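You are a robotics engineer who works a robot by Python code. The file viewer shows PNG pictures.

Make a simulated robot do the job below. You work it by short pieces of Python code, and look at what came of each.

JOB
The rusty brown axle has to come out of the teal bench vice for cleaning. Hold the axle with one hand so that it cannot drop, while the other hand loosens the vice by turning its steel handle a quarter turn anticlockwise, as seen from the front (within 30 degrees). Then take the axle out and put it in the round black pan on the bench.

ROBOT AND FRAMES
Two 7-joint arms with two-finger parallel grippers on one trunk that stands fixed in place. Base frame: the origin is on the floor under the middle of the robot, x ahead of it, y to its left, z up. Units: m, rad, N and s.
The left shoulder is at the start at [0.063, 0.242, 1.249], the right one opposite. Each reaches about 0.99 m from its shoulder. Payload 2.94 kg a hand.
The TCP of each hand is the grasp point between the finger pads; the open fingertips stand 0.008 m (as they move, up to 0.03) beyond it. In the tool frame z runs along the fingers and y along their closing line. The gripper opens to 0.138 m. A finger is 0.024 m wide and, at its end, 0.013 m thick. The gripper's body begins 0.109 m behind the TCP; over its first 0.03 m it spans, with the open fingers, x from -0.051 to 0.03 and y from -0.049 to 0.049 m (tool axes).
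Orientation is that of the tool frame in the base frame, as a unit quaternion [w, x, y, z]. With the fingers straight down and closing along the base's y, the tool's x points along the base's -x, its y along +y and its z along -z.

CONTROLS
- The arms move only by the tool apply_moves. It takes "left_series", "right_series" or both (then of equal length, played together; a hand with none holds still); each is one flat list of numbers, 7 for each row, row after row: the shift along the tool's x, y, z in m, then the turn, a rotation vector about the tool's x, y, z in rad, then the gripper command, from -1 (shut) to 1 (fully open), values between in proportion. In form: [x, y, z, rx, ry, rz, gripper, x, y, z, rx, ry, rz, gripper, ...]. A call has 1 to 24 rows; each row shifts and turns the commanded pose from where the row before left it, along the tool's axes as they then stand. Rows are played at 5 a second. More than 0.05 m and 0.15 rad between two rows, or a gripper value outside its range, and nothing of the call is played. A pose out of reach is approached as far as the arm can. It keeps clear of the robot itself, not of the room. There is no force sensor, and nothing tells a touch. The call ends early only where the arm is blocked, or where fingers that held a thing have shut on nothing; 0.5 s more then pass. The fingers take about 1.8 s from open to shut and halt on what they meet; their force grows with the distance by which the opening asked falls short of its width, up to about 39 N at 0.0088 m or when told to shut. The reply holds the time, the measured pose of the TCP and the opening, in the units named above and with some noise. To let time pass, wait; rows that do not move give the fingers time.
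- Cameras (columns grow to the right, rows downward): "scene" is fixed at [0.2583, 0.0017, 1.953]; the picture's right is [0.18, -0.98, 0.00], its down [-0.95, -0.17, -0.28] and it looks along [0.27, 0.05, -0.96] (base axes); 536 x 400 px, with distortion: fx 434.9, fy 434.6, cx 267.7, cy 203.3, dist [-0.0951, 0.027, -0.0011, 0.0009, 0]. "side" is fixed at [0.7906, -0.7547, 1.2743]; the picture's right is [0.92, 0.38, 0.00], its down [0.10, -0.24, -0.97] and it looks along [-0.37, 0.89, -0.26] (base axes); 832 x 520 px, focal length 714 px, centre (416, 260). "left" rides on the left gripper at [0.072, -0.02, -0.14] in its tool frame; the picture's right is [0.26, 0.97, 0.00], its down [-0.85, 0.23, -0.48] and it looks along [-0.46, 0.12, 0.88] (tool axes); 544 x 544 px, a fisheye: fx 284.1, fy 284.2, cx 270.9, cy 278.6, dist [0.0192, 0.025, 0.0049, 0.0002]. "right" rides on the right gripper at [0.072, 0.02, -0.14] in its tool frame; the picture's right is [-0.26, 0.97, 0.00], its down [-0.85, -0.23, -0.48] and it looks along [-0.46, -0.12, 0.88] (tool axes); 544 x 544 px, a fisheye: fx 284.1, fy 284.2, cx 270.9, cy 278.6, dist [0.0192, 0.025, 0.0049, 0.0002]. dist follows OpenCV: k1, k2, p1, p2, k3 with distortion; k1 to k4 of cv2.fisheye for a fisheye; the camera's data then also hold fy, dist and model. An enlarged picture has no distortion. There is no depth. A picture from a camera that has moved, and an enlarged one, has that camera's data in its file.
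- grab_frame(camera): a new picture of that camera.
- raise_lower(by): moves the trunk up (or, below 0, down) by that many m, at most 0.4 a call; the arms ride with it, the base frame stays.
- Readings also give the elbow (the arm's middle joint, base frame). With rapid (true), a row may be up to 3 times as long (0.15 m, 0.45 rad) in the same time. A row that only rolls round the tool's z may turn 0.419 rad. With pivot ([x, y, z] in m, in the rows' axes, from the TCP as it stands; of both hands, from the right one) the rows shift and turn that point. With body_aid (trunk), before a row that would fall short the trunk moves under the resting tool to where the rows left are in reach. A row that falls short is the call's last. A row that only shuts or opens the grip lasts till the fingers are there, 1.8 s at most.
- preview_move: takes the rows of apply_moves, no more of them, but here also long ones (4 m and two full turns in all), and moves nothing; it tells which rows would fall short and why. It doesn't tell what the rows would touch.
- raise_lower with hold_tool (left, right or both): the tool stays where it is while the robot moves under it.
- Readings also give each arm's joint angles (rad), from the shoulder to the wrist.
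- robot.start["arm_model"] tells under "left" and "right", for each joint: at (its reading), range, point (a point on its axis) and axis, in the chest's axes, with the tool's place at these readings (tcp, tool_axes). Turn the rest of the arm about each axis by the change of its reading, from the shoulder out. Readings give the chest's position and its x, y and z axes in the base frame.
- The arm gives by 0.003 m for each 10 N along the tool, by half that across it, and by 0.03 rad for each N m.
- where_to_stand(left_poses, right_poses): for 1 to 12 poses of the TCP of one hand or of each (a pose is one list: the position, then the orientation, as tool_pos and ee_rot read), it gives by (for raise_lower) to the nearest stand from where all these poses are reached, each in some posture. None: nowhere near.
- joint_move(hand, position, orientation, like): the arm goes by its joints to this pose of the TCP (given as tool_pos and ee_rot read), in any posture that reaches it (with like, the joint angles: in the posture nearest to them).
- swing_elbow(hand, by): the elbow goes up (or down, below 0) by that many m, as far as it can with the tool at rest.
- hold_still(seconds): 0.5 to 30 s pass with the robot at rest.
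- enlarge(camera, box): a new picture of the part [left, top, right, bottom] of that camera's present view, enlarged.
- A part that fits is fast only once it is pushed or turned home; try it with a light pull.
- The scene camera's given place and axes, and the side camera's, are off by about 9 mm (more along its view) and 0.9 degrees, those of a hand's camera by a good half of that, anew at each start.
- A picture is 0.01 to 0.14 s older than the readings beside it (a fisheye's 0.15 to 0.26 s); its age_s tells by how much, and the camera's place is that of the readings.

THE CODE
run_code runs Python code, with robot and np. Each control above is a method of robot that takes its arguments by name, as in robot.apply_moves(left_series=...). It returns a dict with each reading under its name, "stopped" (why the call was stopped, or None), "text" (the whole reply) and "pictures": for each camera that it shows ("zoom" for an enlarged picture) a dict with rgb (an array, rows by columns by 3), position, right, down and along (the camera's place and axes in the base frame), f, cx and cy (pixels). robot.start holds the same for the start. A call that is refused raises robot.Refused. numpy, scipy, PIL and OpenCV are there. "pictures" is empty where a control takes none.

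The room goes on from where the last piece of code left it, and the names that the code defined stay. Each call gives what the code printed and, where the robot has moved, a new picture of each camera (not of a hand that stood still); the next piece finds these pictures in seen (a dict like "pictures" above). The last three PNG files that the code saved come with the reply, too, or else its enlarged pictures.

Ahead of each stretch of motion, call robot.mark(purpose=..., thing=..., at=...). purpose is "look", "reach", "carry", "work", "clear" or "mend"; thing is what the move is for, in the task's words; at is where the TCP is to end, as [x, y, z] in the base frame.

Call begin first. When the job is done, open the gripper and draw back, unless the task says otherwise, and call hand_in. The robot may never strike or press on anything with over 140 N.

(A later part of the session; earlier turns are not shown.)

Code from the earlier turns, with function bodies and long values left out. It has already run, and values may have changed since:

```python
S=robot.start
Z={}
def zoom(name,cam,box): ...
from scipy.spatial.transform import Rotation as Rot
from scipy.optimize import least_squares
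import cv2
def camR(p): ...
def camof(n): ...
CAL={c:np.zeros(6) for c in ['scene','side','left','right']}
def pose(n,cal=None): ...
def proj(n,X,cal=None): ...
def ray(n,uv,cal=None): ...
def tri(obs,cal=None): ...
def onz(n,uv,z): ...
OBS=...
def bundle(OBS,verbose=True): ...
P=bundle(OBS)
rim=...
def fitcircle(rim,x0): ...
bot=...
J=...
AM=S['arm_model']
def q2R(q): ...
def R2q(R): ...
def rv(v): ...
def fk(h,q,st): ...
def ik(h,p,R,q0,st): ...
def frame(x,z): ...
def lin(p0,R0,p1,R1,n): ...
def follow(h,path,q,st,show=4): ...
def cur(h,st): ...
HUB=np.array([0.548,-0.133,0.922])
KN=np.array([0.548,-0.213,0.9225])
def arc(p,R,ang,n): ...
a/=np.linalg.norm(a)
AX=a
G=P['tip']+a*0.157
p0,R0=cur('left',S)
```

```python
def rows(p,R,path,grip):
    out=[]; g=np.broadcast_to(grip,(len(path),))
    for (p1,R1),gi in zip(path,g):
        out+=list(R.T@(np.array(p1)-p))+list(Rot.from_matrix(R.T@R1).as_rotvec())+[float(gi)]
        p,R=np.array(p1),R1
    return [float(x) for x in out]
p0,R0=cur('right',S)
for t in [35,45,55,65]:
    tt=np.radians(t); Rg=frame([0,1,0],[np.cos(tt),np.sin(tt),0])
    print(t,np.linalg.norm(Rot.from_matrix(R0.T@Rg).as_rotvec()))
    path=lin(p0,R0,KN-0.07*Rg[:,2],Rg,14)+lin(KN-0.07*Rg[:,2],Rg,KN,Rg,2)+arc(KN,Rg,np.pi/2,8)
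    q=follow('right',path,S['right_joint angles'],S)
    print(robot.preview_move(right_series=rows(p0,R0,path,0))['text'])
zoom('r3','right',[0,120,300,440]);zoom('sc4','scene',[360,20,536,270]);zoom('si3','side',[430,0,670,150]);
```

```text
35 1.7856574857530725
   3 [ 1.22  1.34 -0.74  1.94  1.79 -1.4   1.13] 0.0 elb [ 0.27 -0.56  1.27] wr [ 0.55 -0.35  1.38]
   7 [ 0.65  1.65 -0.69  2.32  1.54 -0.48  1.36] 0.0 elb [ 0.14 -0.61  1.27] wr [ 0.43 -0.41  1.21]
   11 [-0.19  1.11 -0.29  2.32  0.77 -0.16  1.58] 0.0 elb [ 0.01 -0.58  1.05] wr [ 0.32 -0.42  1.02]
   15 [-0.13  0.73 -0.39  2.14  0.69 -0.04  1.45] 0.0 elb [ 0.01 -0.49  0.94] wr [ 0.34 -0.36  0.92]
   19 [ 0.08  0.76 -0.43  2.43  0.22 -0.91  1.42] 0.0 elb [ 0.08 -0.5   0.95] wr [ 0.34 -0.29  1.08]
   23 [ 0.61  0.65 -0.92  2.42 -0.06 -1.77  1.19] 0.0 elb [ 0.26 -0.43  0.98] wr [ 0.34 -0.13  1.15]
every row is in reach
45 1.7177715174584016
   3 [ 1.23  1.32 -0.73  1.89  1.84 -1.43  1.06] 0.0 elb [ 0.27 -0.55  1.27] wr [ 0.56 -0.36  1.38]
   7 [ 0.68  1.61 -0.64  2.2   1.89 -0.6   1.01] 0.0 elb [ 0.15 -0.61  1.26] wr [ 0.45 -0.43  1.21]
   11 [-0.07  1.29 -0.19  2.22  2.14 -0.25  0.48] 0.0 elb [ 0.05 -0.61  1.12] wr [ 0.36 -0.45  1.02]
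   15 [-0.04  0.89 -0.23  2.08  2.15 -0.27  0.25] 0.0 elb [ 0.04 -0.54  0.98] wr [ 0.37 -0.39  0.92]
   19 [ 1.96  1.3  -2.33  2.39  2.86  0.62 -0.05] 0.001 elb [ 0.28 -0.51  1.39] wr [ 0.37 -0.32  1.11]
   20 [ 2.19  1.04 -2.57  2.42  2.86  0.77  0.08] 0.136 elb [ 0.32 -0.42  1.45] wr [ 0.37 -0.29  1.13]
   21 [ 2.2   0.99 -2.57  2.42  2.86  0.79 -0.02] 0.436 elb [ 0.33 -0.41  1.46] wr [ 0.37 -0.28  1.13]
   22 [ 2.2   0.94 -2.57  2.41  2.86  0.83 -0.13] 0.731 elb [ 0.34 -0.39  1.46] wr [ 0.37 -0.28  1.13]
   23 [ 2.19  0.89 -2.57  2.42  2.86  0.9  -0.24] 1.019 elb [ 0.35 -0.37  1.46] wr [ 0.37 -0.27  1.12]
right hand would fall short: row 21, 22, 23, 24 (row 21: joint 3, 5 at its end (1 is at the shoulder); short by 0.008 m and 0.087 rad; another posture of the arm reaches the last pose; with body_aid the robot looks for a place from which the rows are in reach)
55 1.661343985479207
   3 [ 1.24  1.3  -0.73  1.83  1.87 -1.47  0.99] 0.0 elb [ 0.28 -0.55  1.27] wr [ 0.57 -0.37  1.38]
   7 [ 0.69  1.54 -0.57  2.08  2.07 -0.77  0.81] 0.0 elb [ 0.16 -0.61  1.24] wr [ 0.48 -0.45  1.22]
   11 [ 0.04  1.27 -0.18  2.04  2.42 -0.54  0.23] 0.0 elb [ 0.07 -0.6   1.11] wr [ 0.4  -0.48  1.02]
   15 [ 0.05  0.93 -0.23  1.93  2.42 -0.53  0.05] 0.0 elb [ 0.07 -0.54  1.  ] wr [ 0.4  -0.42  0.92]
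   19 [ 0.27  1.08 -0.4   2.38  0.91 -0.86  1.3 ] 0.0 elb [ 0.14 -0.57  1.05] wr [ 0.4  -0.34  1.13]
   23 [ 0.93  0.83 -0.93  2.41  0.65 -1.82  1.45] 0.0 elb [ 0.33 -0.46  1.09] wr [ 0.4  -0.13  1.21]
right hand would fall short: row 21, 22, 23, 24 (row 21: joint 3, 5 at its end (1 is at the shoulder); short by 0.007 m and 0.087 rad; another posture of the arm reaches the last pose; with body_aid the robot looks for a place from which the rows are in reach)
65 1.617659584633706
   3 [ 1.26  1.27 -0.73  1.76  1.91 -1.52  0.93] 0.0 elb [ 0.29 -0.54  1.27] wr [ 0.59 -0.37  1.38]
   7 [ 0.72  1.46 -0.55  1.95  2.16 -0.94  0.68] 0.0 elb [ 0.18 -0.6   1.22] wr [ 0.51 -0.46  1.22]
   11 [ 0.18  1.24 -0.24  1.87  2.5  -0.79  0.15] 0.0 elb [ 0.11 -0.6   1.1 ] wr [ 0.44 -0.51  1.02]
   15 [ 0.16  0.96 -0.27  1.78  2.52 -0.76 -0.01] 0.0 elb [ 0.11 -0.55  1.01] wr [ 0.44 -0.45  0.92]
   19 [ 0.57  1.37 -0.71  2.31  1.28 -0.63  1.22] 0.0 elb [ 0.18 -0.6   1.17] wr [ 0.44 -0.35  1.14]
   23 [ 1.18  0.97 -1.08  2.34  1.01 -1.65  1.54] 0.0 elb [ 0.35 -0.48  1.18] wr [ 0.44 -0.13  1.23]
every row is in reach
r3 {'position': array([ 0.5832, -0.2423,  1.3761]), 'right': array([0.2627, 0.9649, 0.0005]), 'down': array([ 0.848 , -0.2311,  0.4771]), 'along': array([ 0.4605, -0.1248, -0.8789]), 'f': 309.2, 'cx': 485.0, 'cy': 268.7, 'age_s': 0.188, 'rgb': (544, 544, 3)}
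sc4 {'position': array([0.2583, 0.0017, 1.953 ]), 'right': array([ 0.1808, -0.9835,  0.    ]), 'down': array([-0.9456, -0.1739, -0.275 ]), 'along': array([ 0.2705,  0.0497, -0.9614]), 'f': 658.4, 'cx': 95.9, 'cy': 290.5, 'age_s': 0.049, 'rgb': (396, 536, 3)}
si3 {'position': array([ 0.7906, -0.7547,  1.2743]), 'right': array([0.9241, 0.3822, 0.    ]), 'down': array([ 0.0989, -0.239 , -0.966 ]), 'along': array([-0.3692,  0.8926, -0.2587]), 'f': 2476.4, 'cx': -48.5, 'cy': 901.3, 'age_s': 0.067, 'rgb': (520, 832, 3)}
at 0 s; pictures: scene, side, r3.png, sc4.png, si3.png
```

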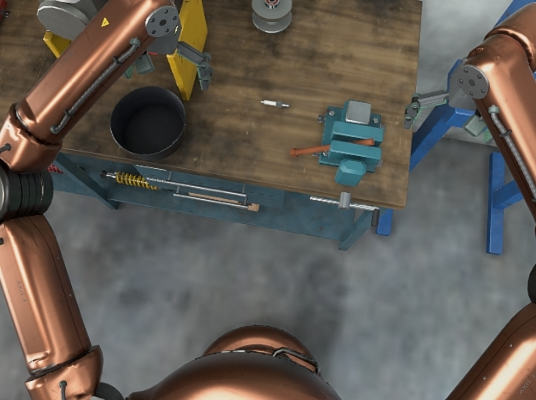

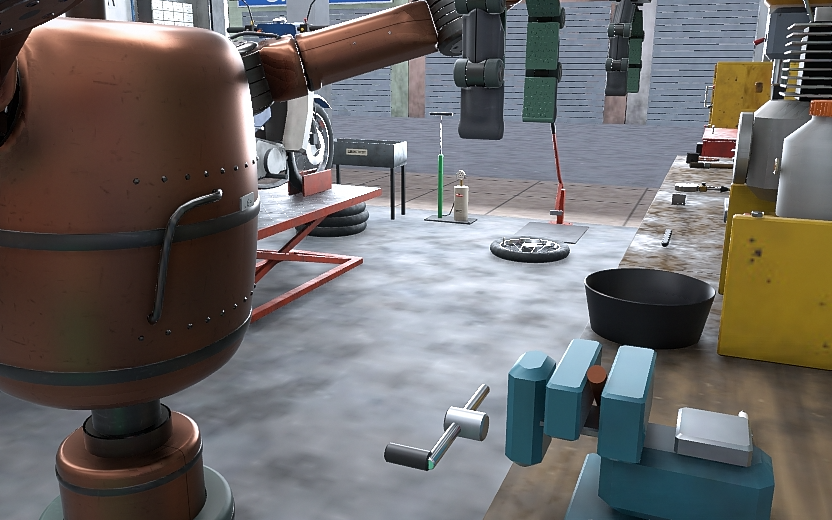

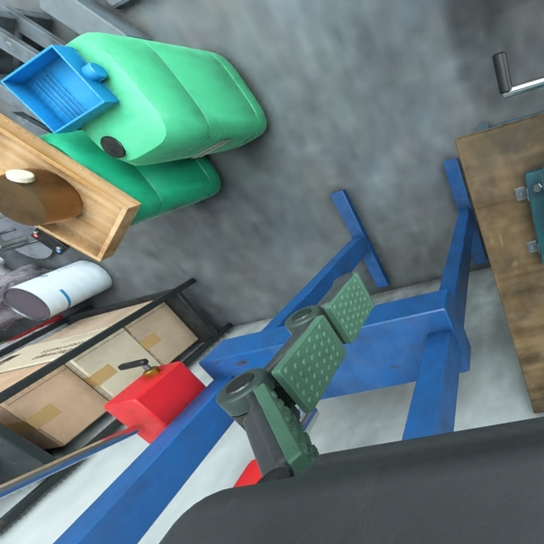

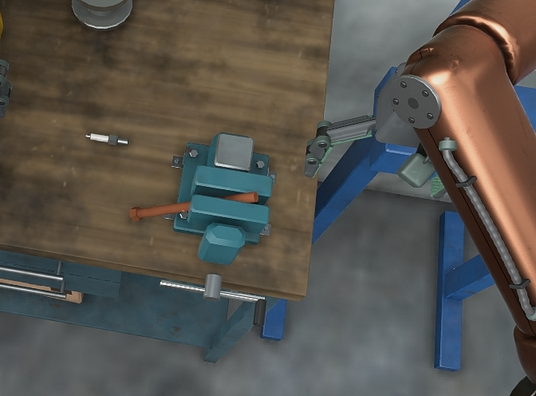

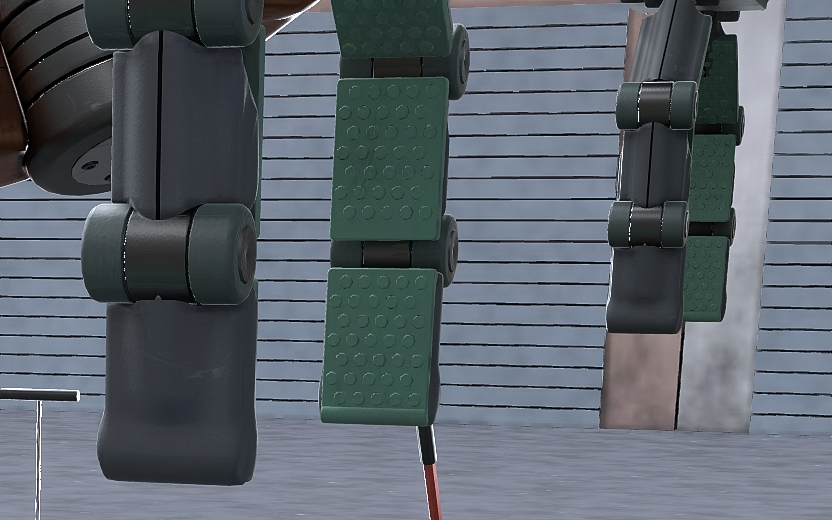

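```python
def track(h,path,q,st):
    Q=[np.array(q)];E=[]
    for p,R in path:
        q,e=ik(h,p,R,Q[-1],st);Q.append(q);E.append(e)
    return np.array(Q),max(E)
p0,R0=cur('right',S); lo,hi=np.array(AM['right']['range']).T
KC=np.array([0.556,-0.213,0.9225])
import time; t0=time.time()
for sx,t,b in [(1,15,0),(1,25,0),(1,25,30),(1,45,20),(1,45,35),(1,60,15),(1,60,30),(1,75,0),(1,75,15),(1,75,30),(1,90,0),(1,90,15),(1,90,30),(-1,0,0),(-1,15,0)]:
    tt=np.radians(t); Rg=rv([-np.radians(b),0,0])@frame([-sx*np.sin(tt),sx*np.cos(tt),0],[np.cos(tt),np.sin(tt),0])
    g=KC-0.012*Rg[:,2]
    path=lin(p0,R0,g-0.06*Rg[:,2],Rg,12)+[(g,Rg)]+arc(g,Rg,np.pi/2,12)
    Q,e=track('right',path,S['right_joint angles'],S)
    print(sx,t,b,'err %.3f'%e,'reach %.1f'%np.abs(np.diff(Q[:14],axis=0)).sum(),'turn %.1f'%np.abs(np.diff(Q[13:],axis=0)).sum(),'maxstep %.2f'%np.abs(np.diff(Q[13:],axis=0)).max(),'margin',np.round(np.minimum(Q[13:]-lo,hi-Q[13:]).min(0),2),'j6',np.round(Q[13:,5].max(),2),'j4',np.round(Q[:,3].max(),2))
print(time.time()-t0)
```

```text
1 15 0 err 0.000 reach 11.6 turn 4.1 maxstep 0.11 margin [0.9  0.64 1.71 0.16 2.21 0.66 1.13] j6 -0.19 j4 2.46
1 25 0 err 0.000 reach 10.8 turn 4.5 maxstep 0.14 margin [0.94 0.87 1.66 0.07 2.49 0.4  1.33] j6 -0.15 j4 2.45
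1 25 30 err 0.000 reach 10.5 turn 5.0 maxstep 0.14 margin [1.02 0.99 1.37 0.08 2.44 0.09 1.21] j6 -0.43 j4 2.49
1 45 20 err 0.001 reach 9.0 turn 5.7 maxstep 0.24 margin [1.14 1.16 1.24 0.01 2.05 0.   1.5 ] j6 -0.19 j4 2.5
1 45 35 err 0.000 reach 9.0 turn 6.1 maxstep 0.26 margin [1.21 1.12 0.87 0.02 2.15 0.   1.32] j6 -0.41 j4 2.49
1 60 15 err 0.001 reach 8.1 turn 8.0 maxstep 0.52 margin [1.34 1.15 1.39 0.09 0.58 0.07 1.47] j6 -0.26 j4 2.43
1 60 30 err 0.001 reach 7.8 turn 6.6 maxstep 0.35 margin [1.48 1.13 1.13 0.09 1.22 0.   1.4 ] j6 -0.3 j4 2.42
1 75 0 err 0.000 reach 7.2 turn 7.3 maxstep 0.21 margin [1.44 1.19 1.47 0.26 0.3  0.39 1.53] j6 -0.71 j4 2.26
1 75 15 err 0.000 reach 6.7 turn 7.0 maxstep 0.21 margin [1.5  1.19 1.36 0.25 0.46 0.16 1.49] j6 -0.71 j4 2.26
1 75 30 err 0.000 reach 6.1 turn 6.5 maxstep 0.21 margin [1.45 1.09 1.21 0.26 0.72 0.   1.46] j6 -0.7 j4 2.26
1 90 0 err 0.000 reach 6.2 turn 6.1 maxstep 0.15 margin [1.6  1.29 1.5  0.49 0.3  0.33 1.67] j6 -1.12 j4 2.02
1 90 15 err 0.000 reach 5.4 turn 6.0 maxstep 0.15 margin [1.5  1.18 1.38 0.49 0.44 0.14 1.59] j6 -1.12 j4 2.02
1 90 30 err 0.000 reach 4.7 turn 5.7 maxstep 0.15 margin [1.4  1.04 1.22 0.49 0.62 0.   1.53] j6 -1.11 j4 2.02
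-1 0 0 err 0.000 reach 7.5 turn 3.3 maxstep 0.13 margin [1.5  1.13 0.26 0.26 2.04 0.   2.27] j6 -1.71 j4 2.51
-1 15 0 err 0.002 reach 10.8 turn 5.4 maxstep 0.19 margin [1.51 1.31 0.99 0.13 1.6  0.32 1.65] j6 -0.91 j4 2.51
7.486877679824829
at 0 s; pictures: none, as the robot has not moved
```

```python
def gw(w): return 2*w/0.138-1
def ease(n,k=0.7):
    s=np.linspace(0,1,n+1)[1:]; return s-k*np.sin(2*np.pi*s)/(2*np.pi)
def bez(pts,s):
    pts=[np.array(p,float) for p in pts]
    while len(pts)>1: pts=[a+(b-a)*s for a,b in zip(pts[:-1],pts[1:])]
    return pts[0]
def curve(pts,R0,R1,n,k=0.7):
    w=Rot.from_matrix(R0.T@R1).as_rotvec()
    u=np.linspace(0,1,201); X=np.array([bez(pts,s) for s in u]); L=np.r_[0,np.cumsum(np.linalg.norm(np.diff(X,axis=0),axis=1))]; L/=L[-1]
    return [(bez(pts,np.interp(s,L,u)),R0@rv(w*s)) for s in ease(n,k)]
CMD={h:cur(h,S) for h in ['left','right']}
def go(left=None,right=None,preview=False):
    global ST
    kw={}
    for h,a in (('left',left),('right',right)):
        if a is not None: kw[h+'_series']=rows(*CMD[h],a[0],a[1])
    if preview:
        t=robot.preview_move(**kw)['text']; print(t); return t
    ST=robot.apply_moves(**kw); print(ST['text'])
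    for h,a in (('left',left),('right',right)):
        if a is not None:
            CMD[h]=cur(h,ST) if ST['stopped'] else a[0][-1]
        p,R=cur(h,ST); print(h,'off',p-CMD[h][0],Rot.from_matrix(R@CMD[h][1].T).as_rotvec())
    return ST
AX=np.array([0,AX[1],AX[2]]);AX/=np.linalg.norm(AX)
RL=frame(AX,[0,AX[2],-AX[1]]); RR=rv([-np.radians(12),0,0])@frame([-1,0,0],[0,1,0])
preL=G-0.085*RL[:,2]; preR=KC-0.08*RR[:,2]
n=20
pl=curve([CMD['left'][0],preL-0.12*RL[:,2],preL],CMD['left'][1],RL,n)
pr=curve([CMD['right'][0],preR-0.07*RR[:,2]+[0,0,.03],preR],CMD['right'][1],RR,n)
g=np.interp(np.arange(n),[0,14],[1,gw(0.06)])
if 'every row' in go((pl,g),(pr,g),preview=True):
    robot.mark(purpose='reach',thing='rusty brown axle (left hand) and steel handle of the vice (right hand)',at=preL.tolist())
    go((pl,g),(pr,g))
```

```text
every row is in reach
time: 4.5
left_tool_pos: [0.713, 0.0077, 0.9845]
left_ee_rot: [0.228, 0.669, 0.67, -0.227]
left_gripper_width: 0.0598
left_joint angles: [1.302, 0.637, -0.96, 1.286, 1.768, -1.229, -0.78]
left_elbow: [0.4124, 0.3627, 1.1738]
right_tool_pos: [0.5554, -0.2894, 0.9382]
right_ee_rot: [0.0, 0.0, 0.776, 0.631]
right_gripper_width: 0.0599
right_joint angles: [0.55, 1.087, -0.468, 1.347, 2.545, -1.401, -0.014]
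right_elbow: [0.212, -0.5572, 1.0859]
left joints allow a turn about the tool's z of: [2.094, -4.189]
right joints allow a turn about the tool's z of: [3.142, -3.316]
trunk travel left (down, up): [-0.399, 0.335]
chest position: [0.0217, 0.0003, 1.2269]
chest axes: [[0.9983, 0.0, -0.0578], [0.0, 1.0, 0.0004], [0.0578, -0.0004, 0.9983]]
left off [-0.0014  0.0006  0.0006] [ 0.006  -0.0009  0.0018]
right off [-0.0006  0.0019 -0.0009] [0.0041 0.     0.    ]
at 5 s; pictures: scene, right, left, side
```

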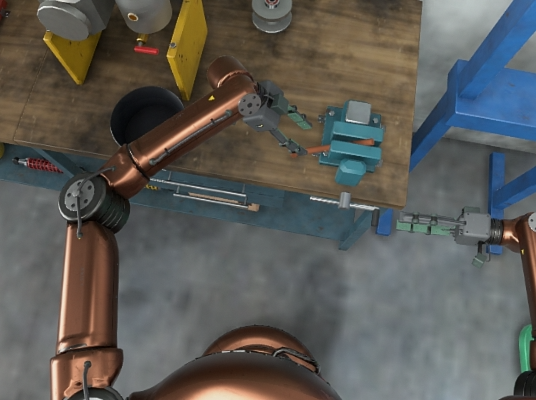

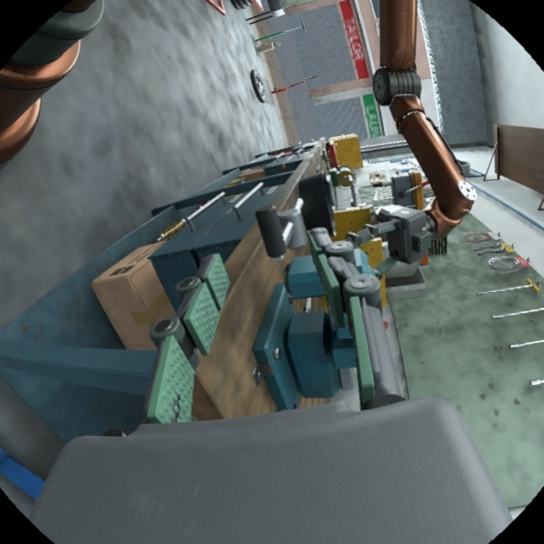

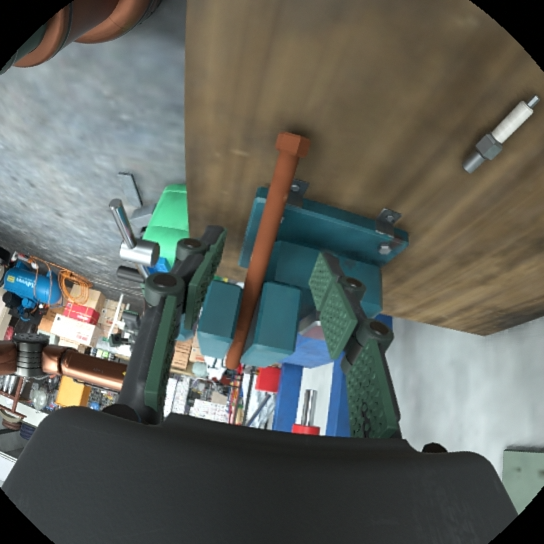

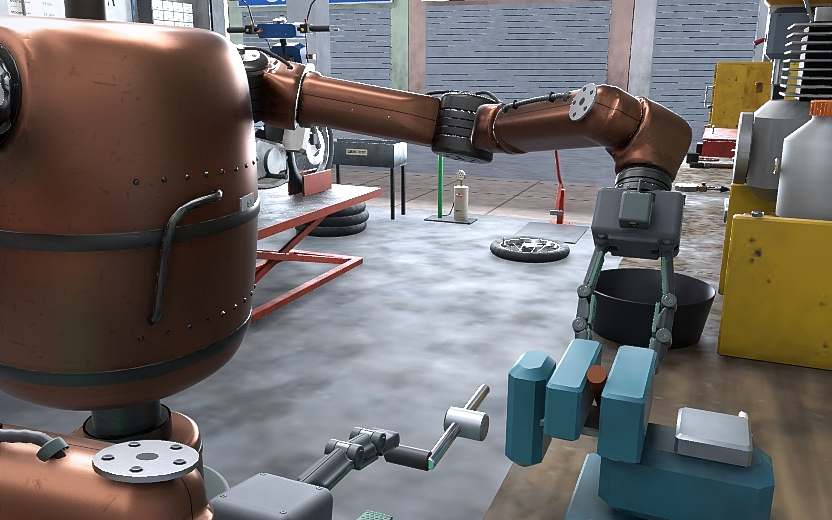

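```python
zoom('l6','left',[170,115,420,375]);zoom('l7','left',[90,185,200,295]);zoom('r4','right',[240,185,325,270]);
for n in ['l6','l7','r4']:
    print(n,{k:np.round(proj(n,X)).tolist() for k,X in P.items()})
```

```text
l6 {'position': array([0.694 , 0.149 , 1.0497]), 'right': array([ 0.9654,  0.2073, -0.1581]), 'down': array([ 0.2288, -0.383 ,  0.895 ]), 'along': array([ 0.1249, -0.9002, -0.4172]), 'f': 498.0, 'cx': 214.3, 'cy': 351.8, 'age_s': 0.212, 'rgb': (544, 544, 3)}
l7 {'position': array([0.694 , 0.149 , 1.0497]), 'right': array([ 0.9654,  0.2073, -0.1581]), 'down': array([ 0.2288, -0.383 ,  0.895 ]), 'along': array([ 0.1249, -0.9002, -0.4172]), 'f': 1084.3, 'cx': 819.9, 'cy': 447.8, 'age_s': 0.212, 'rgb': (544, 544, 3)}
r4 {'position': array([ 0.4832, -0.4247,  0.9874]), 'right': array([0.263 , 0.197 , 0.9445]), 'down': array([ 0.8484, -0.5133, -0.1292]), 'along': array([ 0.4593,  0.8353, -0.3022]), 'f': 1729.6, 'cx': 197.2, 'cy': 596.3, 'age_s': 0.185, 'rgb': (544, 544, 3)}
l6 {'tip': [148.0, 506.0], 'head': [262.0, 92.0], 'barL': [-89.0, 201.0], 'barR': [-10.0, 355.0], 'knobtip': [-73.0, 337.0], 'hubback': [5.0, 306.0], 'hubfront': [-61.0, 291.0], 'benchc': [77.0, 334.0], 'boltRL': [432.0, 298.0], 'boltRR': [342.0, 366.0], 'tabRL': [445.0, 237.0], 'tabFR': [202.0, 325.0], 'tabRR': [317.0, 355.0]}
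l7 {'tip': [675.0, 784.0], 'head': [924.0, -117.0], 'barL': [160.0, 119.0], 'barR': [331.0, 455.0], 'knobtip': [195.0, 415.0], 'hubback': [364.0, 349.0], 'hubfront': [221.0, 316.0], 'benchc': [522.0, 408.0], 'boltRL': [1295.0, 331.0], 'boltRR': [1098.0, 478.0], 'tabRL': [1322.0, 199.0], 'tabFR': [794.0, 390.0], 'tabRR': [1044.0, 455.0]}
r4 {'tip': [941.0, 933.0], 'head': [326.0, 547.0], 'barL': [373.0, 131.0], 'barR': [247.0, 488.0], 'knobtip': [162.0, 178.0], 'hubback': [349.0, 394.0], 'hubfront': [305.0, 203.0], 'benchc': [-332.0, 1199.0], 'boltRL': [426.0, 1075.0], 'boltRR': [353.0, 1483.0], 'tabRL': [361.0, 989.0], 'tabFR': [107.0, 1241.0], 'tabRR': [248.0, 1563.0]}
at 5 s; pictures: l6.png, l7.png, r4.png
```

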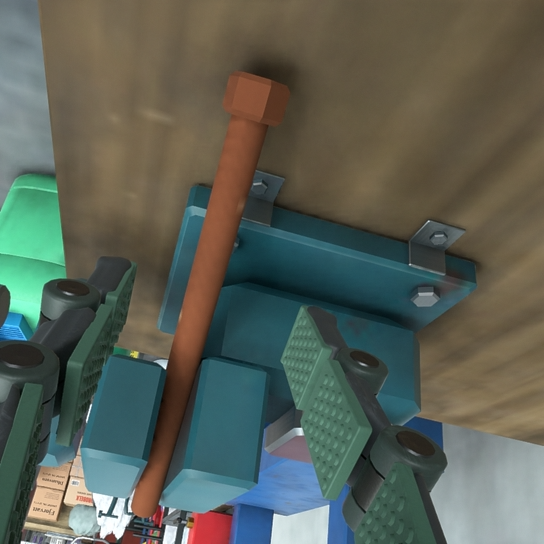

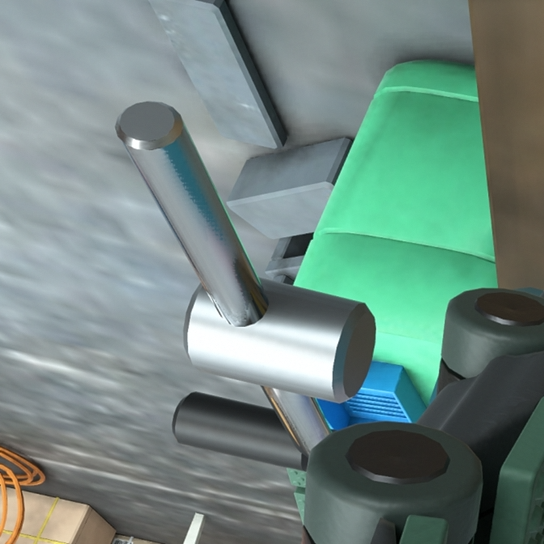

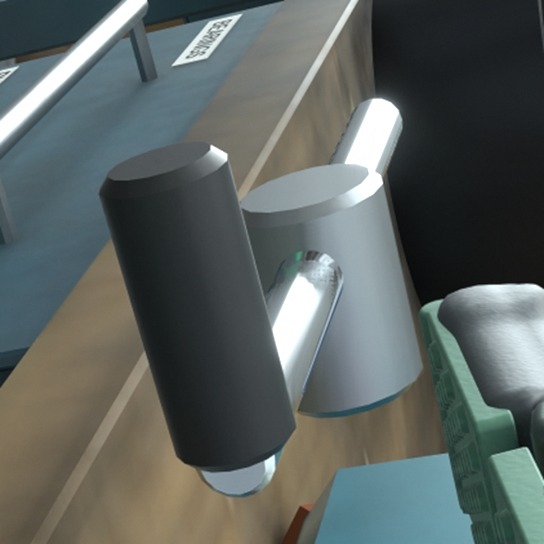

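```python
OBS['tip']['l6']=(144,506);OBS['head']['l6']=(257,98);OBS['boltRL']['l6']=(425,297);OBS['tabRL']['l6']=(439,238)
OBS['barL']['l7']=(148,122);OBS['barL']['r4']=(376,116)
OBS['barR']['r4']=(235,473)
OBS['knobtip']['r4']=(160,161);OBS['knobtip']['l7']=(182,417)
OBS['hubfront']['r4']=(305,188);OBS['hubfront']['l7']=(202,319)
OBS['hubback']['l7']=(359,353);OBS['hubback']['r4']=(353,388)
P=bundle(OBS)
a=P['head']-P['tip'];print(a,np.linalg.norm(a),np.degrees(np.arctan2(-a[2],a[1])))
# finger pad tips as a check of the left camera against its own hand
p,R=cur('left',ST)
for uv,sy in [((136,265),-1),((124,322),-1),((303,306),1),((281,359),1)]:
    o,d=ray('l6',uv);o=R.T@(o-p);d=R.T@d; print(o+d*(sy*0.03-o[1])/d[1], o+d*(0.026-o[2])/d[2])
```

```text
scene [-0.0008  0.0017 -0.0041  0.0002  0.001   0.0025]
side [-0.0011  0.0039  0.0015 -0.0017 -0.002  -0.0008]
left [-0.0004  0.0012 -0.0012  0.0047  0.0085 -0.0004]
right [ 0.0007  0.0018 -0.0072  0.0006 -0.0015 -0.005 ]
tip [ 0.7142 -0.168   1.0139] {'sc1': [0.7, -0.2], 'si1': [-0.5, 0.3], 'r1': [0.3, -0.7], 'l3': [0.1, 1.1], 'l6': [-0.1, 0.5]}
head [0.7129 0.0135 0.8731] {'sc1': [1.4, -0.7], 'r1': [0.4, 0.3], 'l3': [-0.5, 1.0], 'l6': [-0.8, -0.8]}
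barL [ 0.5785 -0.0469  0.9237] {'sc1': [-0.7, 0.7], 'si1': [-1.1, -0.0], 'r1': [0.5, -1.9], 'l4': [0.0, 1.0], 'l7': [-2.5, 0.4], 'r4': [-0.7, 4.1]}
barR [ 0.5796 -0.2188  0.9236] {'sc1': [0.0, -1.2], 'si1': [-1.6, 1.4], 'r1': [-1.5, 1.4], 'l4': [2.3, -1.0], 'r4': [1.2, -0.1]}
knobtip [ 0.5361 -0.2126  0.9233] {'sc1': [-0.6, 0.9], 'si1': [1.3, -0.2], 'r1': [0.5, -1.5], 'l4': [-0.4, -2.0], 'r4': [0.1, 0.2], 'l7': [1.7, -0.6]}
hubback [ 0.6054 -0.1324  0.9232] {'sc1': [-0.4, -0.2], 'si1': [1.6, -0.2], 'r1': [0.1, 1.1], 'l4': [-1.9, 3.1], 'l7': [-1.9, 1.0], 'r4': [-1.6, -0.9]}
hubfront [ 0.5662 -0.1318  0.9235] {'sc1': [-0.8, 2.2], 'si1': [0.2, -1.3], 'r1': [-0.3, -3.1], 'l4': [-0.3, -1.4], 'r4': [0.6, -1.0], 'l7': [4.5, -0.6]}
benchc [ 0.6226 -0.3029  0.8541] {'sc1': [0.5, -1.0], 'l4': [0.4, -0.6]}
boltRL [ 0.8425 -0.0706  0.8821] {'sc1': [-0.0, 0.1], 'l3': [-0.2, -0.4], 'l6': [0.3, 0.0]}
boltRR [ 0.8464 -0.1939  0.8749] {'sc1': [-0.0, 0.3], 'r1': [0.1, 0.3]}
tabRL [ 0.8332 -0.0435  0.8622] {'sc1': [-0.1, -0.5], 'l3': [-0.2, 0.4], 'l6': [-0.4, -0.3]}
tabFR [ 0.7322 -0.2203  0.855 ] {'sc1': [0.1, 0.3], 'r1': [0.2, 0.2]}
tabRR [ 0.8353 -0.2206  0.8562] {'sc1': [-0.0, -0.7], 'r1': [-0.3, -0.6]}
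[-0.0013  0.1815 -0.1408] 0.22974212024040197 37.80728949685814
[ 0.0092 -0.03    0.0345] [ 0.0123 -0.0295  0.026 ]
[-0.0137 -0.03    0.0334] [-0.0101 -0.0295  0.026 ]
[0.0146 0.03   0.0215] [0.013  0.0314 0.026 ]
[-0.0084  0.03    0.0233] [-0.0098  0.0308  0.026 ]
at 5 s; pictures: none, as the robot has not moved
```

```python
a=(P['head']-P['tip']);a/=np.linalg.norm(a); G=P['tip']+a*0.157
KC=np.array([0.555,-0.2125,0.9235]); HUB=np.array([0.555,-0.1322,0.9234])
gL=G-0.012*RL[:,2]+[0.0008,0,0]; gR=KC-0.012*RR[:,2]+[0.0004,-0.001,0.0005]
pl=curve([CMD['left'][0],gL],RL,RL,7);pr=curve([CMD['right'][0],gR],RR,RR,7)
g=np.linspace(gw(0.06),gw(0.04),8)[1:]
robot.mark(purpose='reach',thing='rusty brown axle (left hand) and steel handle of the vice (right hand)',at=gL.tolist())
go((pl,g),(pr,g))
zoom('l8','left',[150,60,400,360]);zoom('r5','right',[190,190,370,370]);zoom('si4','side',[340,280,720,520]);
```

```text
time: 6.7
left_tool_pos: [0.713, -0.0359, 0.9268]
left_ee_rot: [0.226, 0.67, 0.669, -0.23]
left_gripper_width: 0.0396
left_joint angles: [1.276, 0.52, -1.011, 1.19, 1.721, -1.154, -0.81]
left_elbow: [0.4172, 0.3247, 1.1479]
right_tool_pos: [0.5553, -0.2259, 0.9267]
right_ee_rot: [0.001, 0.002, 0.778, 0.628]
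right_gripper_width: 0.0402
right_joint angles: [0.539, 1.037, -0.501, 1.487, 2.484, -1.243, 0.044]
right_elbow: [0.2129, -0.5424, 1.0662]
left joints allow a turn about the tool's z of: [2.094, -4.189]
right joints allow a turn about the tool's z of: [3.142, -3.316]
trunk travel left (down, up): [-0.399, 0.335]
chest position: [0.0211, -0.0018, 1.2275]
chest axes: [[0.9984, 0.0, -0.0574], [0.0, 1.0, 0.0003], [0.0574, -0.0003, 0.9984]]
left off [-0.0011  0.0007 -0.0004] [ 0.0046  0.0049 -0.0032]
right off [-0.0001 -0.0007  0.0002] [-0.0031  0.001  -0.0044]
l8 {'position': array([0.6954, 0.1066, 0.9935]), 'right': array([ 0.9655,  0.2029, -0.1636]), 'down': array([ 0.2321, -0.3839,  0.8937]), 'along': array([ 0.1185, -0.9008, -0.4178]), 'f': 409.6, 'cx': 262.8, 'cy': 415.0, 'age_s': 0.212, 'rgb': (544, 544, 3)}
r5 {'position': array([ 0.4817, -0.3565,  0.975 ]), 'right': array([0.2636, 0.2021, 0.9432]), 'down': array([ 0.8462, -0.5178, -0.1256]), 'along': array([ 0.463 ,  0.8313, -0.3075]), 'f': 799.5, 'cx': 242.5, 'cy': 267.3, 'age_s': 0.185, 'rgb': (544, 544, 3)}
si4 {'position': array([ 0.7906, -0.7547,  1.2743]), 'right': array([0.9241, 0.3822, 0.    ]), 'down': array([ 0.0989, -0.239 , -0.966 ]), 'along': array([-0.3692,  0.8926, -0.2587]), 'f': 1547.7, 'cx': 169.0, 'cy': -43.3, 'age_s': 0.064, 'rgb': (520, 832, 3)}
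at 7 s; pictures: scene, right, left, side, l8.png, r5.png, si4.png
```

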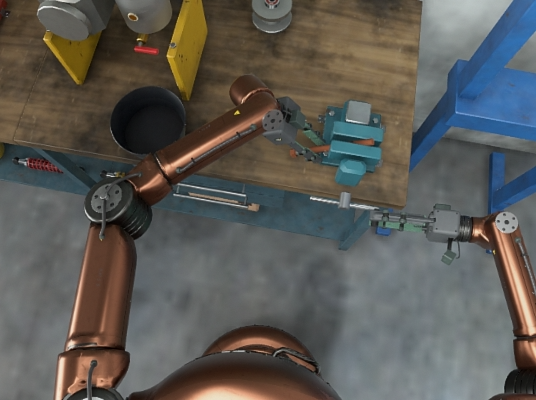

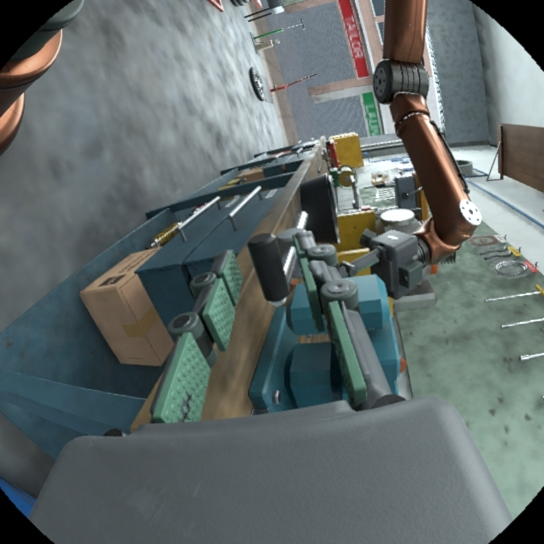

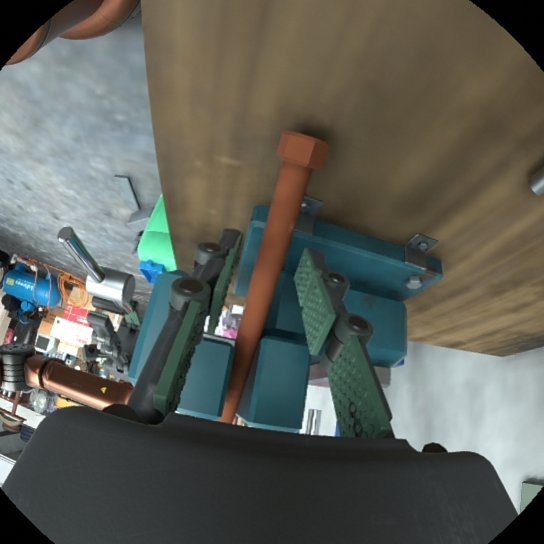

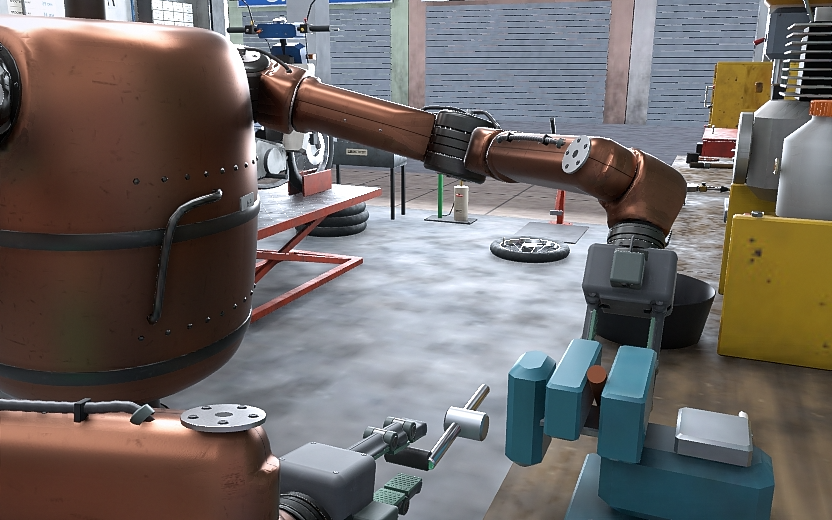

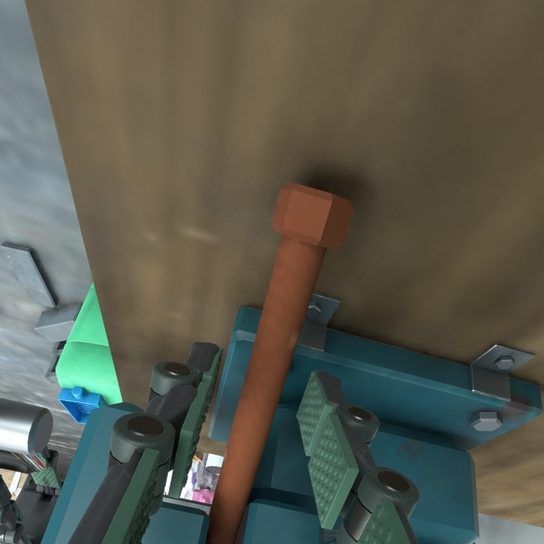

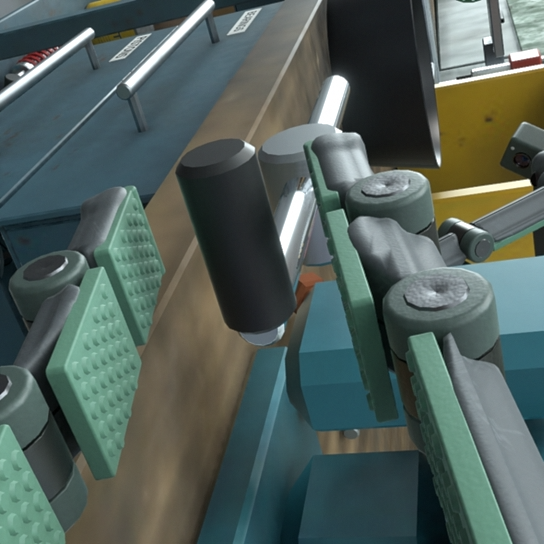

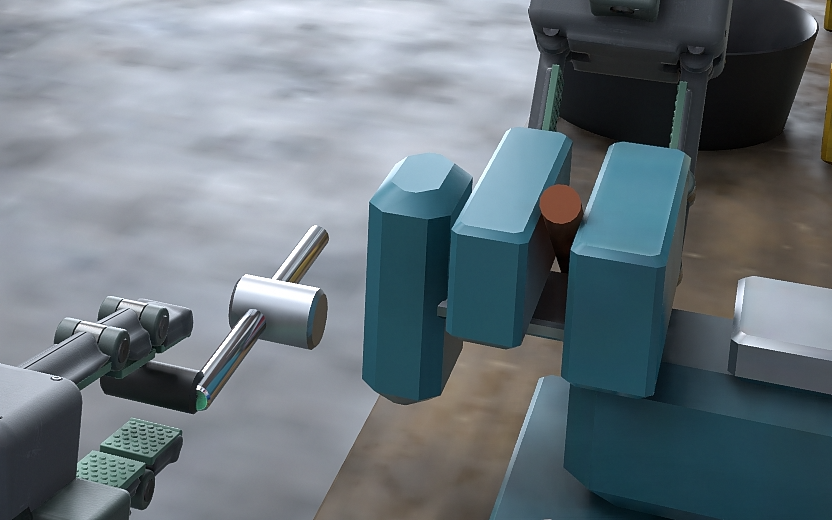

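```python
robot.mark(purpose='reach',thing='rusty brown axle',at=gL.tolist())
go(left=([CMD['left']],-1))
if 0.011<ST['left_gripper_width']<0.022:
    gR=gR+0.0012*RR[:,1]
    robot.mark(purpose='reach',thing='steel handle of the vice',at=gR.tolist())
    go(right=([(gR,RR)]*2,-1))
zoom('l9','left',[150,60,400,360]);zoom('r6','right',[190,190,370,370]);zoom('si5','side',[340,280,720,520]);
```

```text
time: 7.9
left_tool_pos: [0.713, -0.036, 0.9271]
left_ee_rot: [0.225, 0.671, 0.668, -0.23]
left_gripper_width: 0.0148
left_joint angles: [1.276, 0.518, -1.011, 1.189, 1.721, -1.155, -0.81]
left_elbow: [0.4187, 0.3236, 1.145]
right_tool_pos: [0.5553, -0.2258, 0.9269]
right_ee_rot: [0.001, 0.002, 0.778, 0.628]
right_gripper_width: 0.0402
right_joint angles: [0.539, 1.037, -0.501, 1.487, 2.484, -1.243, 0.044]
right_elbow: [0.2129, -0.5424, 1.0662]
left joints allow a turn about the tool's z of: [2.094, -4.189]
trunk travel left (down, up): [-0.399, 0.335]
chest position: [0.021, -0.0018, 1.2275]
chest axes: [[0.9984, 0.0, -0.0573], [0.0, 1.0, 0.0002], [0.0573, -0.0002, 0.9984]]
left off [-0.0011  0.0006 -0.0001] [ 0.006   0.0053 -0.0063]
right off [-0.0001 -0.0006  0.0004] [-0.0031  0.001  -0.0044]
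time: 9.1
left_tool_pos: [0.713, -0.036, 0.9271]
left_ee_rot: [0.225, 0.671, 0.668, -0.23]
left_gripper_width: 0.0148
left_joint angles: [1.276, 0.518, -1.011, 1.189, 1.721, -1.155, -0.81]
left_elbow: [0.4168, 0.3254, 1.1494]
right_tool_pos: [0.5549, -0.2251, 0.9275]
right_ee_rot: [0.001, 0.002, 0.778, 0.628]
right_gripper_width: 0.0171
right_joint angles: [0.539, 1.037, -0.501, 1.487, 2.484, -1.241, 0.045]
right_elbow: [0.2136, -0.5476, 1.0687]
right joints allow a turn about the tool's z of: [3.142, -3.316]
trunk travel left (down, up): [-0.399, 0.335]
chest position: [0.021, -0.0018, 1.2275]
chest axes: [[0.9984, 0.0, -0.0573], [0.0, 1.0, 0.0003], [0.0573, -0.0003, 0.9984]]
left off [-0.0011  0.0006 -0.0001] [ 0.006   0.0053 -0.0063]
right off [-0.0005 -0.0001 -0.0002] [-0.0031  0.001  -0.0044]
l9 {'position': array([0.6955, 0.1065, 0.9939]), 'right': array([ 0.9656,  0.2021, -0.1636]), 'down': array([ 0.232 , -0.385 ,  0.8932]), 'along': array([ 0.1176, -0.9005, -0.4187]), 'f': 409.6, 'cx': 262.8, 'cy': 415.0, 'age_s': 0.186, 'rgb': (544, 544, 3)}
r6 {'position': array([ 0.4819, -0.3578,  0.9764]), 'right': array([0.2629, 0.2014, 0.9435]), 'down': array([ 0.8468, -0.5168, -0.1257]), 'along': array([ 0.4623,  0.832 , -0.3065]), 'f': 799.5, 'cx': 242.5, 'cy': 267.3, 'age_s': 0.193, 'rgb': (544, 544, 3)}
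si5 {'position': array([ 0.7906, -0.7547,  1.2743]), 'right': array([0.9241, 0.3822, 0.    ]), 'down': array([ 0.0989, -0.239 , -0.966 ]), 'along': array([-0.3692,  0.8926, -0.2587]), 'f': 1547.7, 'cx': 169.0, 'cy': -43.3, 'age_s': 0.072, 'rgb': (520, 832, 3)}
at 9 s; pictures: scene, right, left, side, l9.png, r6.png, si5.png
```

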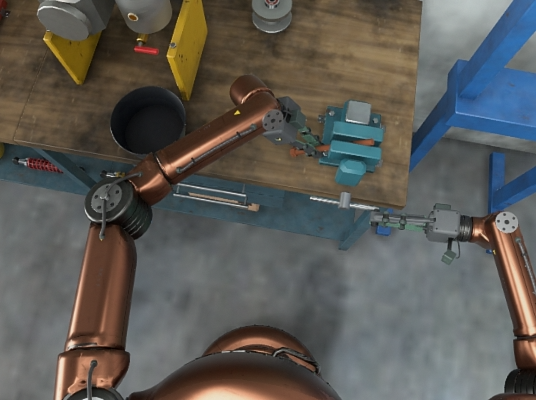

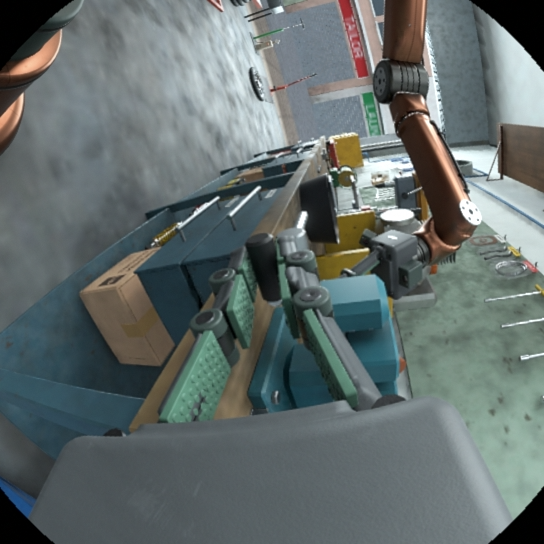

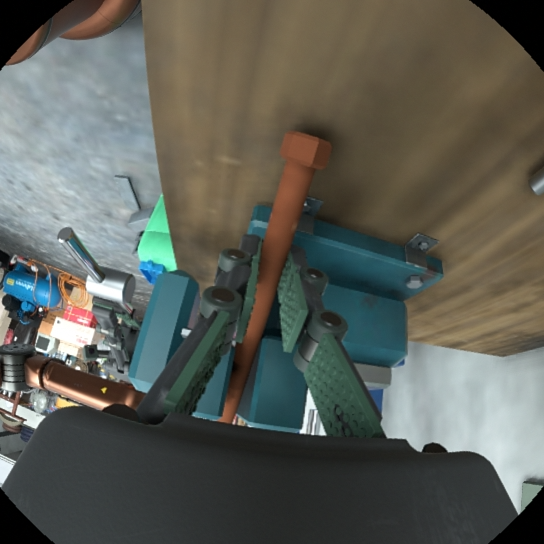

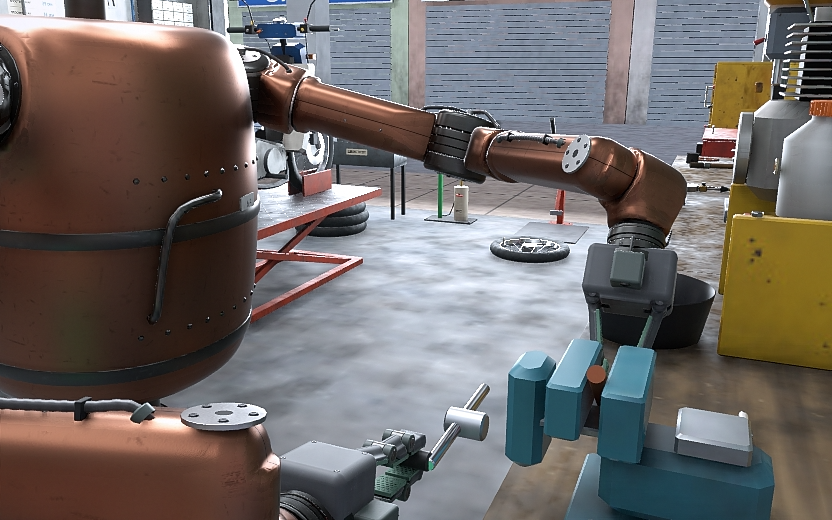

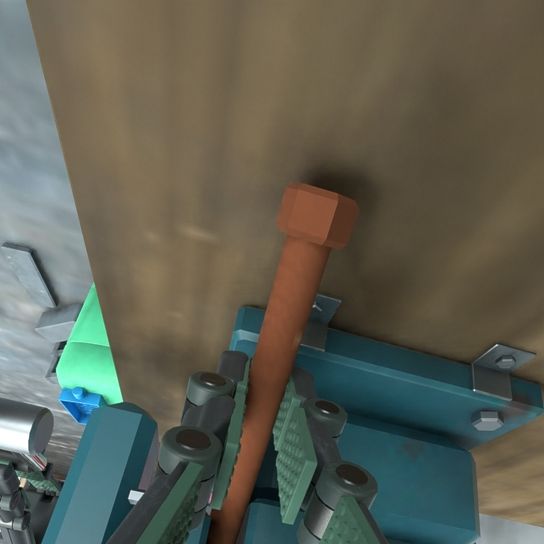

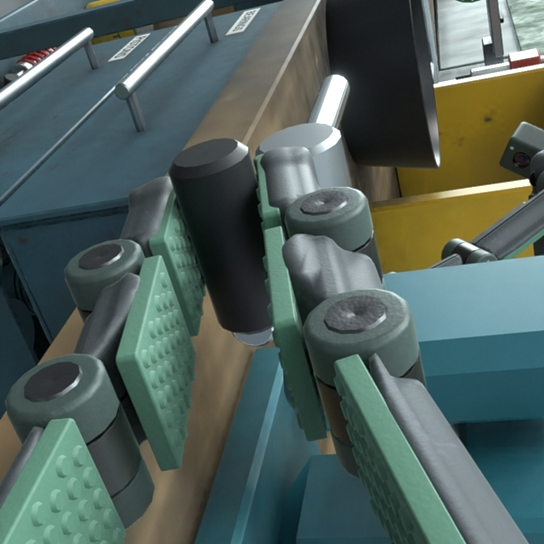

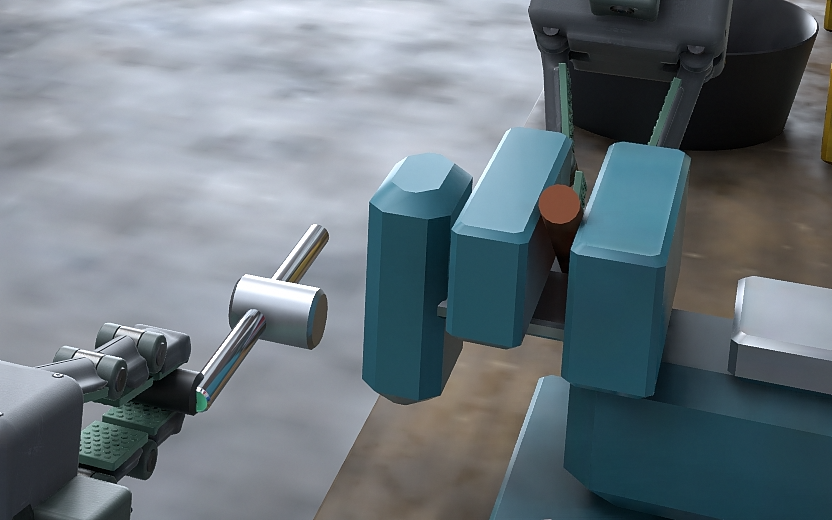

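```python
pr=[(HUB+rv([-a,0,0])@(gR-HUB),rv([-a,0,0])@RR) for a in np.radians(92)*ease(20,0.7)]
if 'every row' in go(right=(pr,-1),preview=True):
    robot.mark(purpose='work',thing='steel handle of the vice',at=pr[-1][0].tolist())
    go(right=(pr,-1))
zoom('l10','left',[20,110,380,430]);zoom('r7','right',[190,190,370,370]);zoom('si6','side',[340,280,720,520]);
```

```text
every row is in reach
time: 13.7
left_tool_pos: [0.7129, -0.036, 0.9271]
left_ee_rot: [0.225, 0.671, 0.668, -0.229]
left_gripper_width: 0.0148
left_joint angles: [1.276, 0.517, -1.012, 1.187, 1.721, -1.154, -0.81]
left_elbow: [0.4188, 0.3236, 1.1492]
right_tool_pos: [0.5562, -0.1265, 1.0197]
right_ee_rot: [0.002, 0.001, 0.992, -0.129]
right_gripper_width: 0.0171
right_joint angles: [1.569, 0.803, -1.299, 1.908, 1.611, -1.777, 1.422]
right_elbow: [0.4098, -0.3838, 1.2813]
right joints allow a turn about the tool's z of: [1.571, -4.363]
trunk travel left (down, up): [-0.399, 0.335]
chest position: [0.0205, 0.0006, 1.2283]
chest axes: [[0.9984, 0.0, -0.0566], [0.0, 1.0, 0.0003], [0.0566, -0.0003, 0.9984]]
left off [-0.0012  0.0006 -0.0001] [ 0.0073  0.004  -0.0059]
right off [ 0.0008 -0.0018  0.0037] [-0.0143 -0.0042 -0.0015]
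l10 {'position': array([0.6952, 0.1065, 0.9939]), 'right': array([ 0.9655,  0.2033, -0.1628]), 'down': array([ 0.2316, -0.3846,  0.8935]), 'along': array([ 0.1191, -0.9004, -0.4185]), 'f': 305.4, 'cx': 405.2, 'cy': 289.1, 'age_s': 0.201, 'rgb': (544, 544, 3)}
r7 {'position': array([ 0.4829, -0.0693,  1.1506]), 'right': array([ 0.2652,  0.9319, -0.2473]), 'down': array([ 0.848 , -0.1033,  0.5198]), 'along': array([ 0.4588, -0.3476, -0.8177]), 'f': 799.5, 'cx': 242.5, 'cy': 267.3, 'age_s': 0.174, 'rgb': (544, 544, 3)}
si6 {'position': array([ 0.7906, -0.7547,  1.2743]), 'right': array([0.9241, 0.3822, 0.    ]), 'down': array([ 0.0989, -0.239 , -0.966 ]), 'along': array([-0.3692,  0.8926, -0.2587]), 'f': 1547.7, 'cx': 169.0, 'cy': -43.3, 'age_s': 0.086, 'rgb': (520, 832, 3)}
at 14 s; pictures: scene, right, side, l10.png, r7.png, si6.png
```

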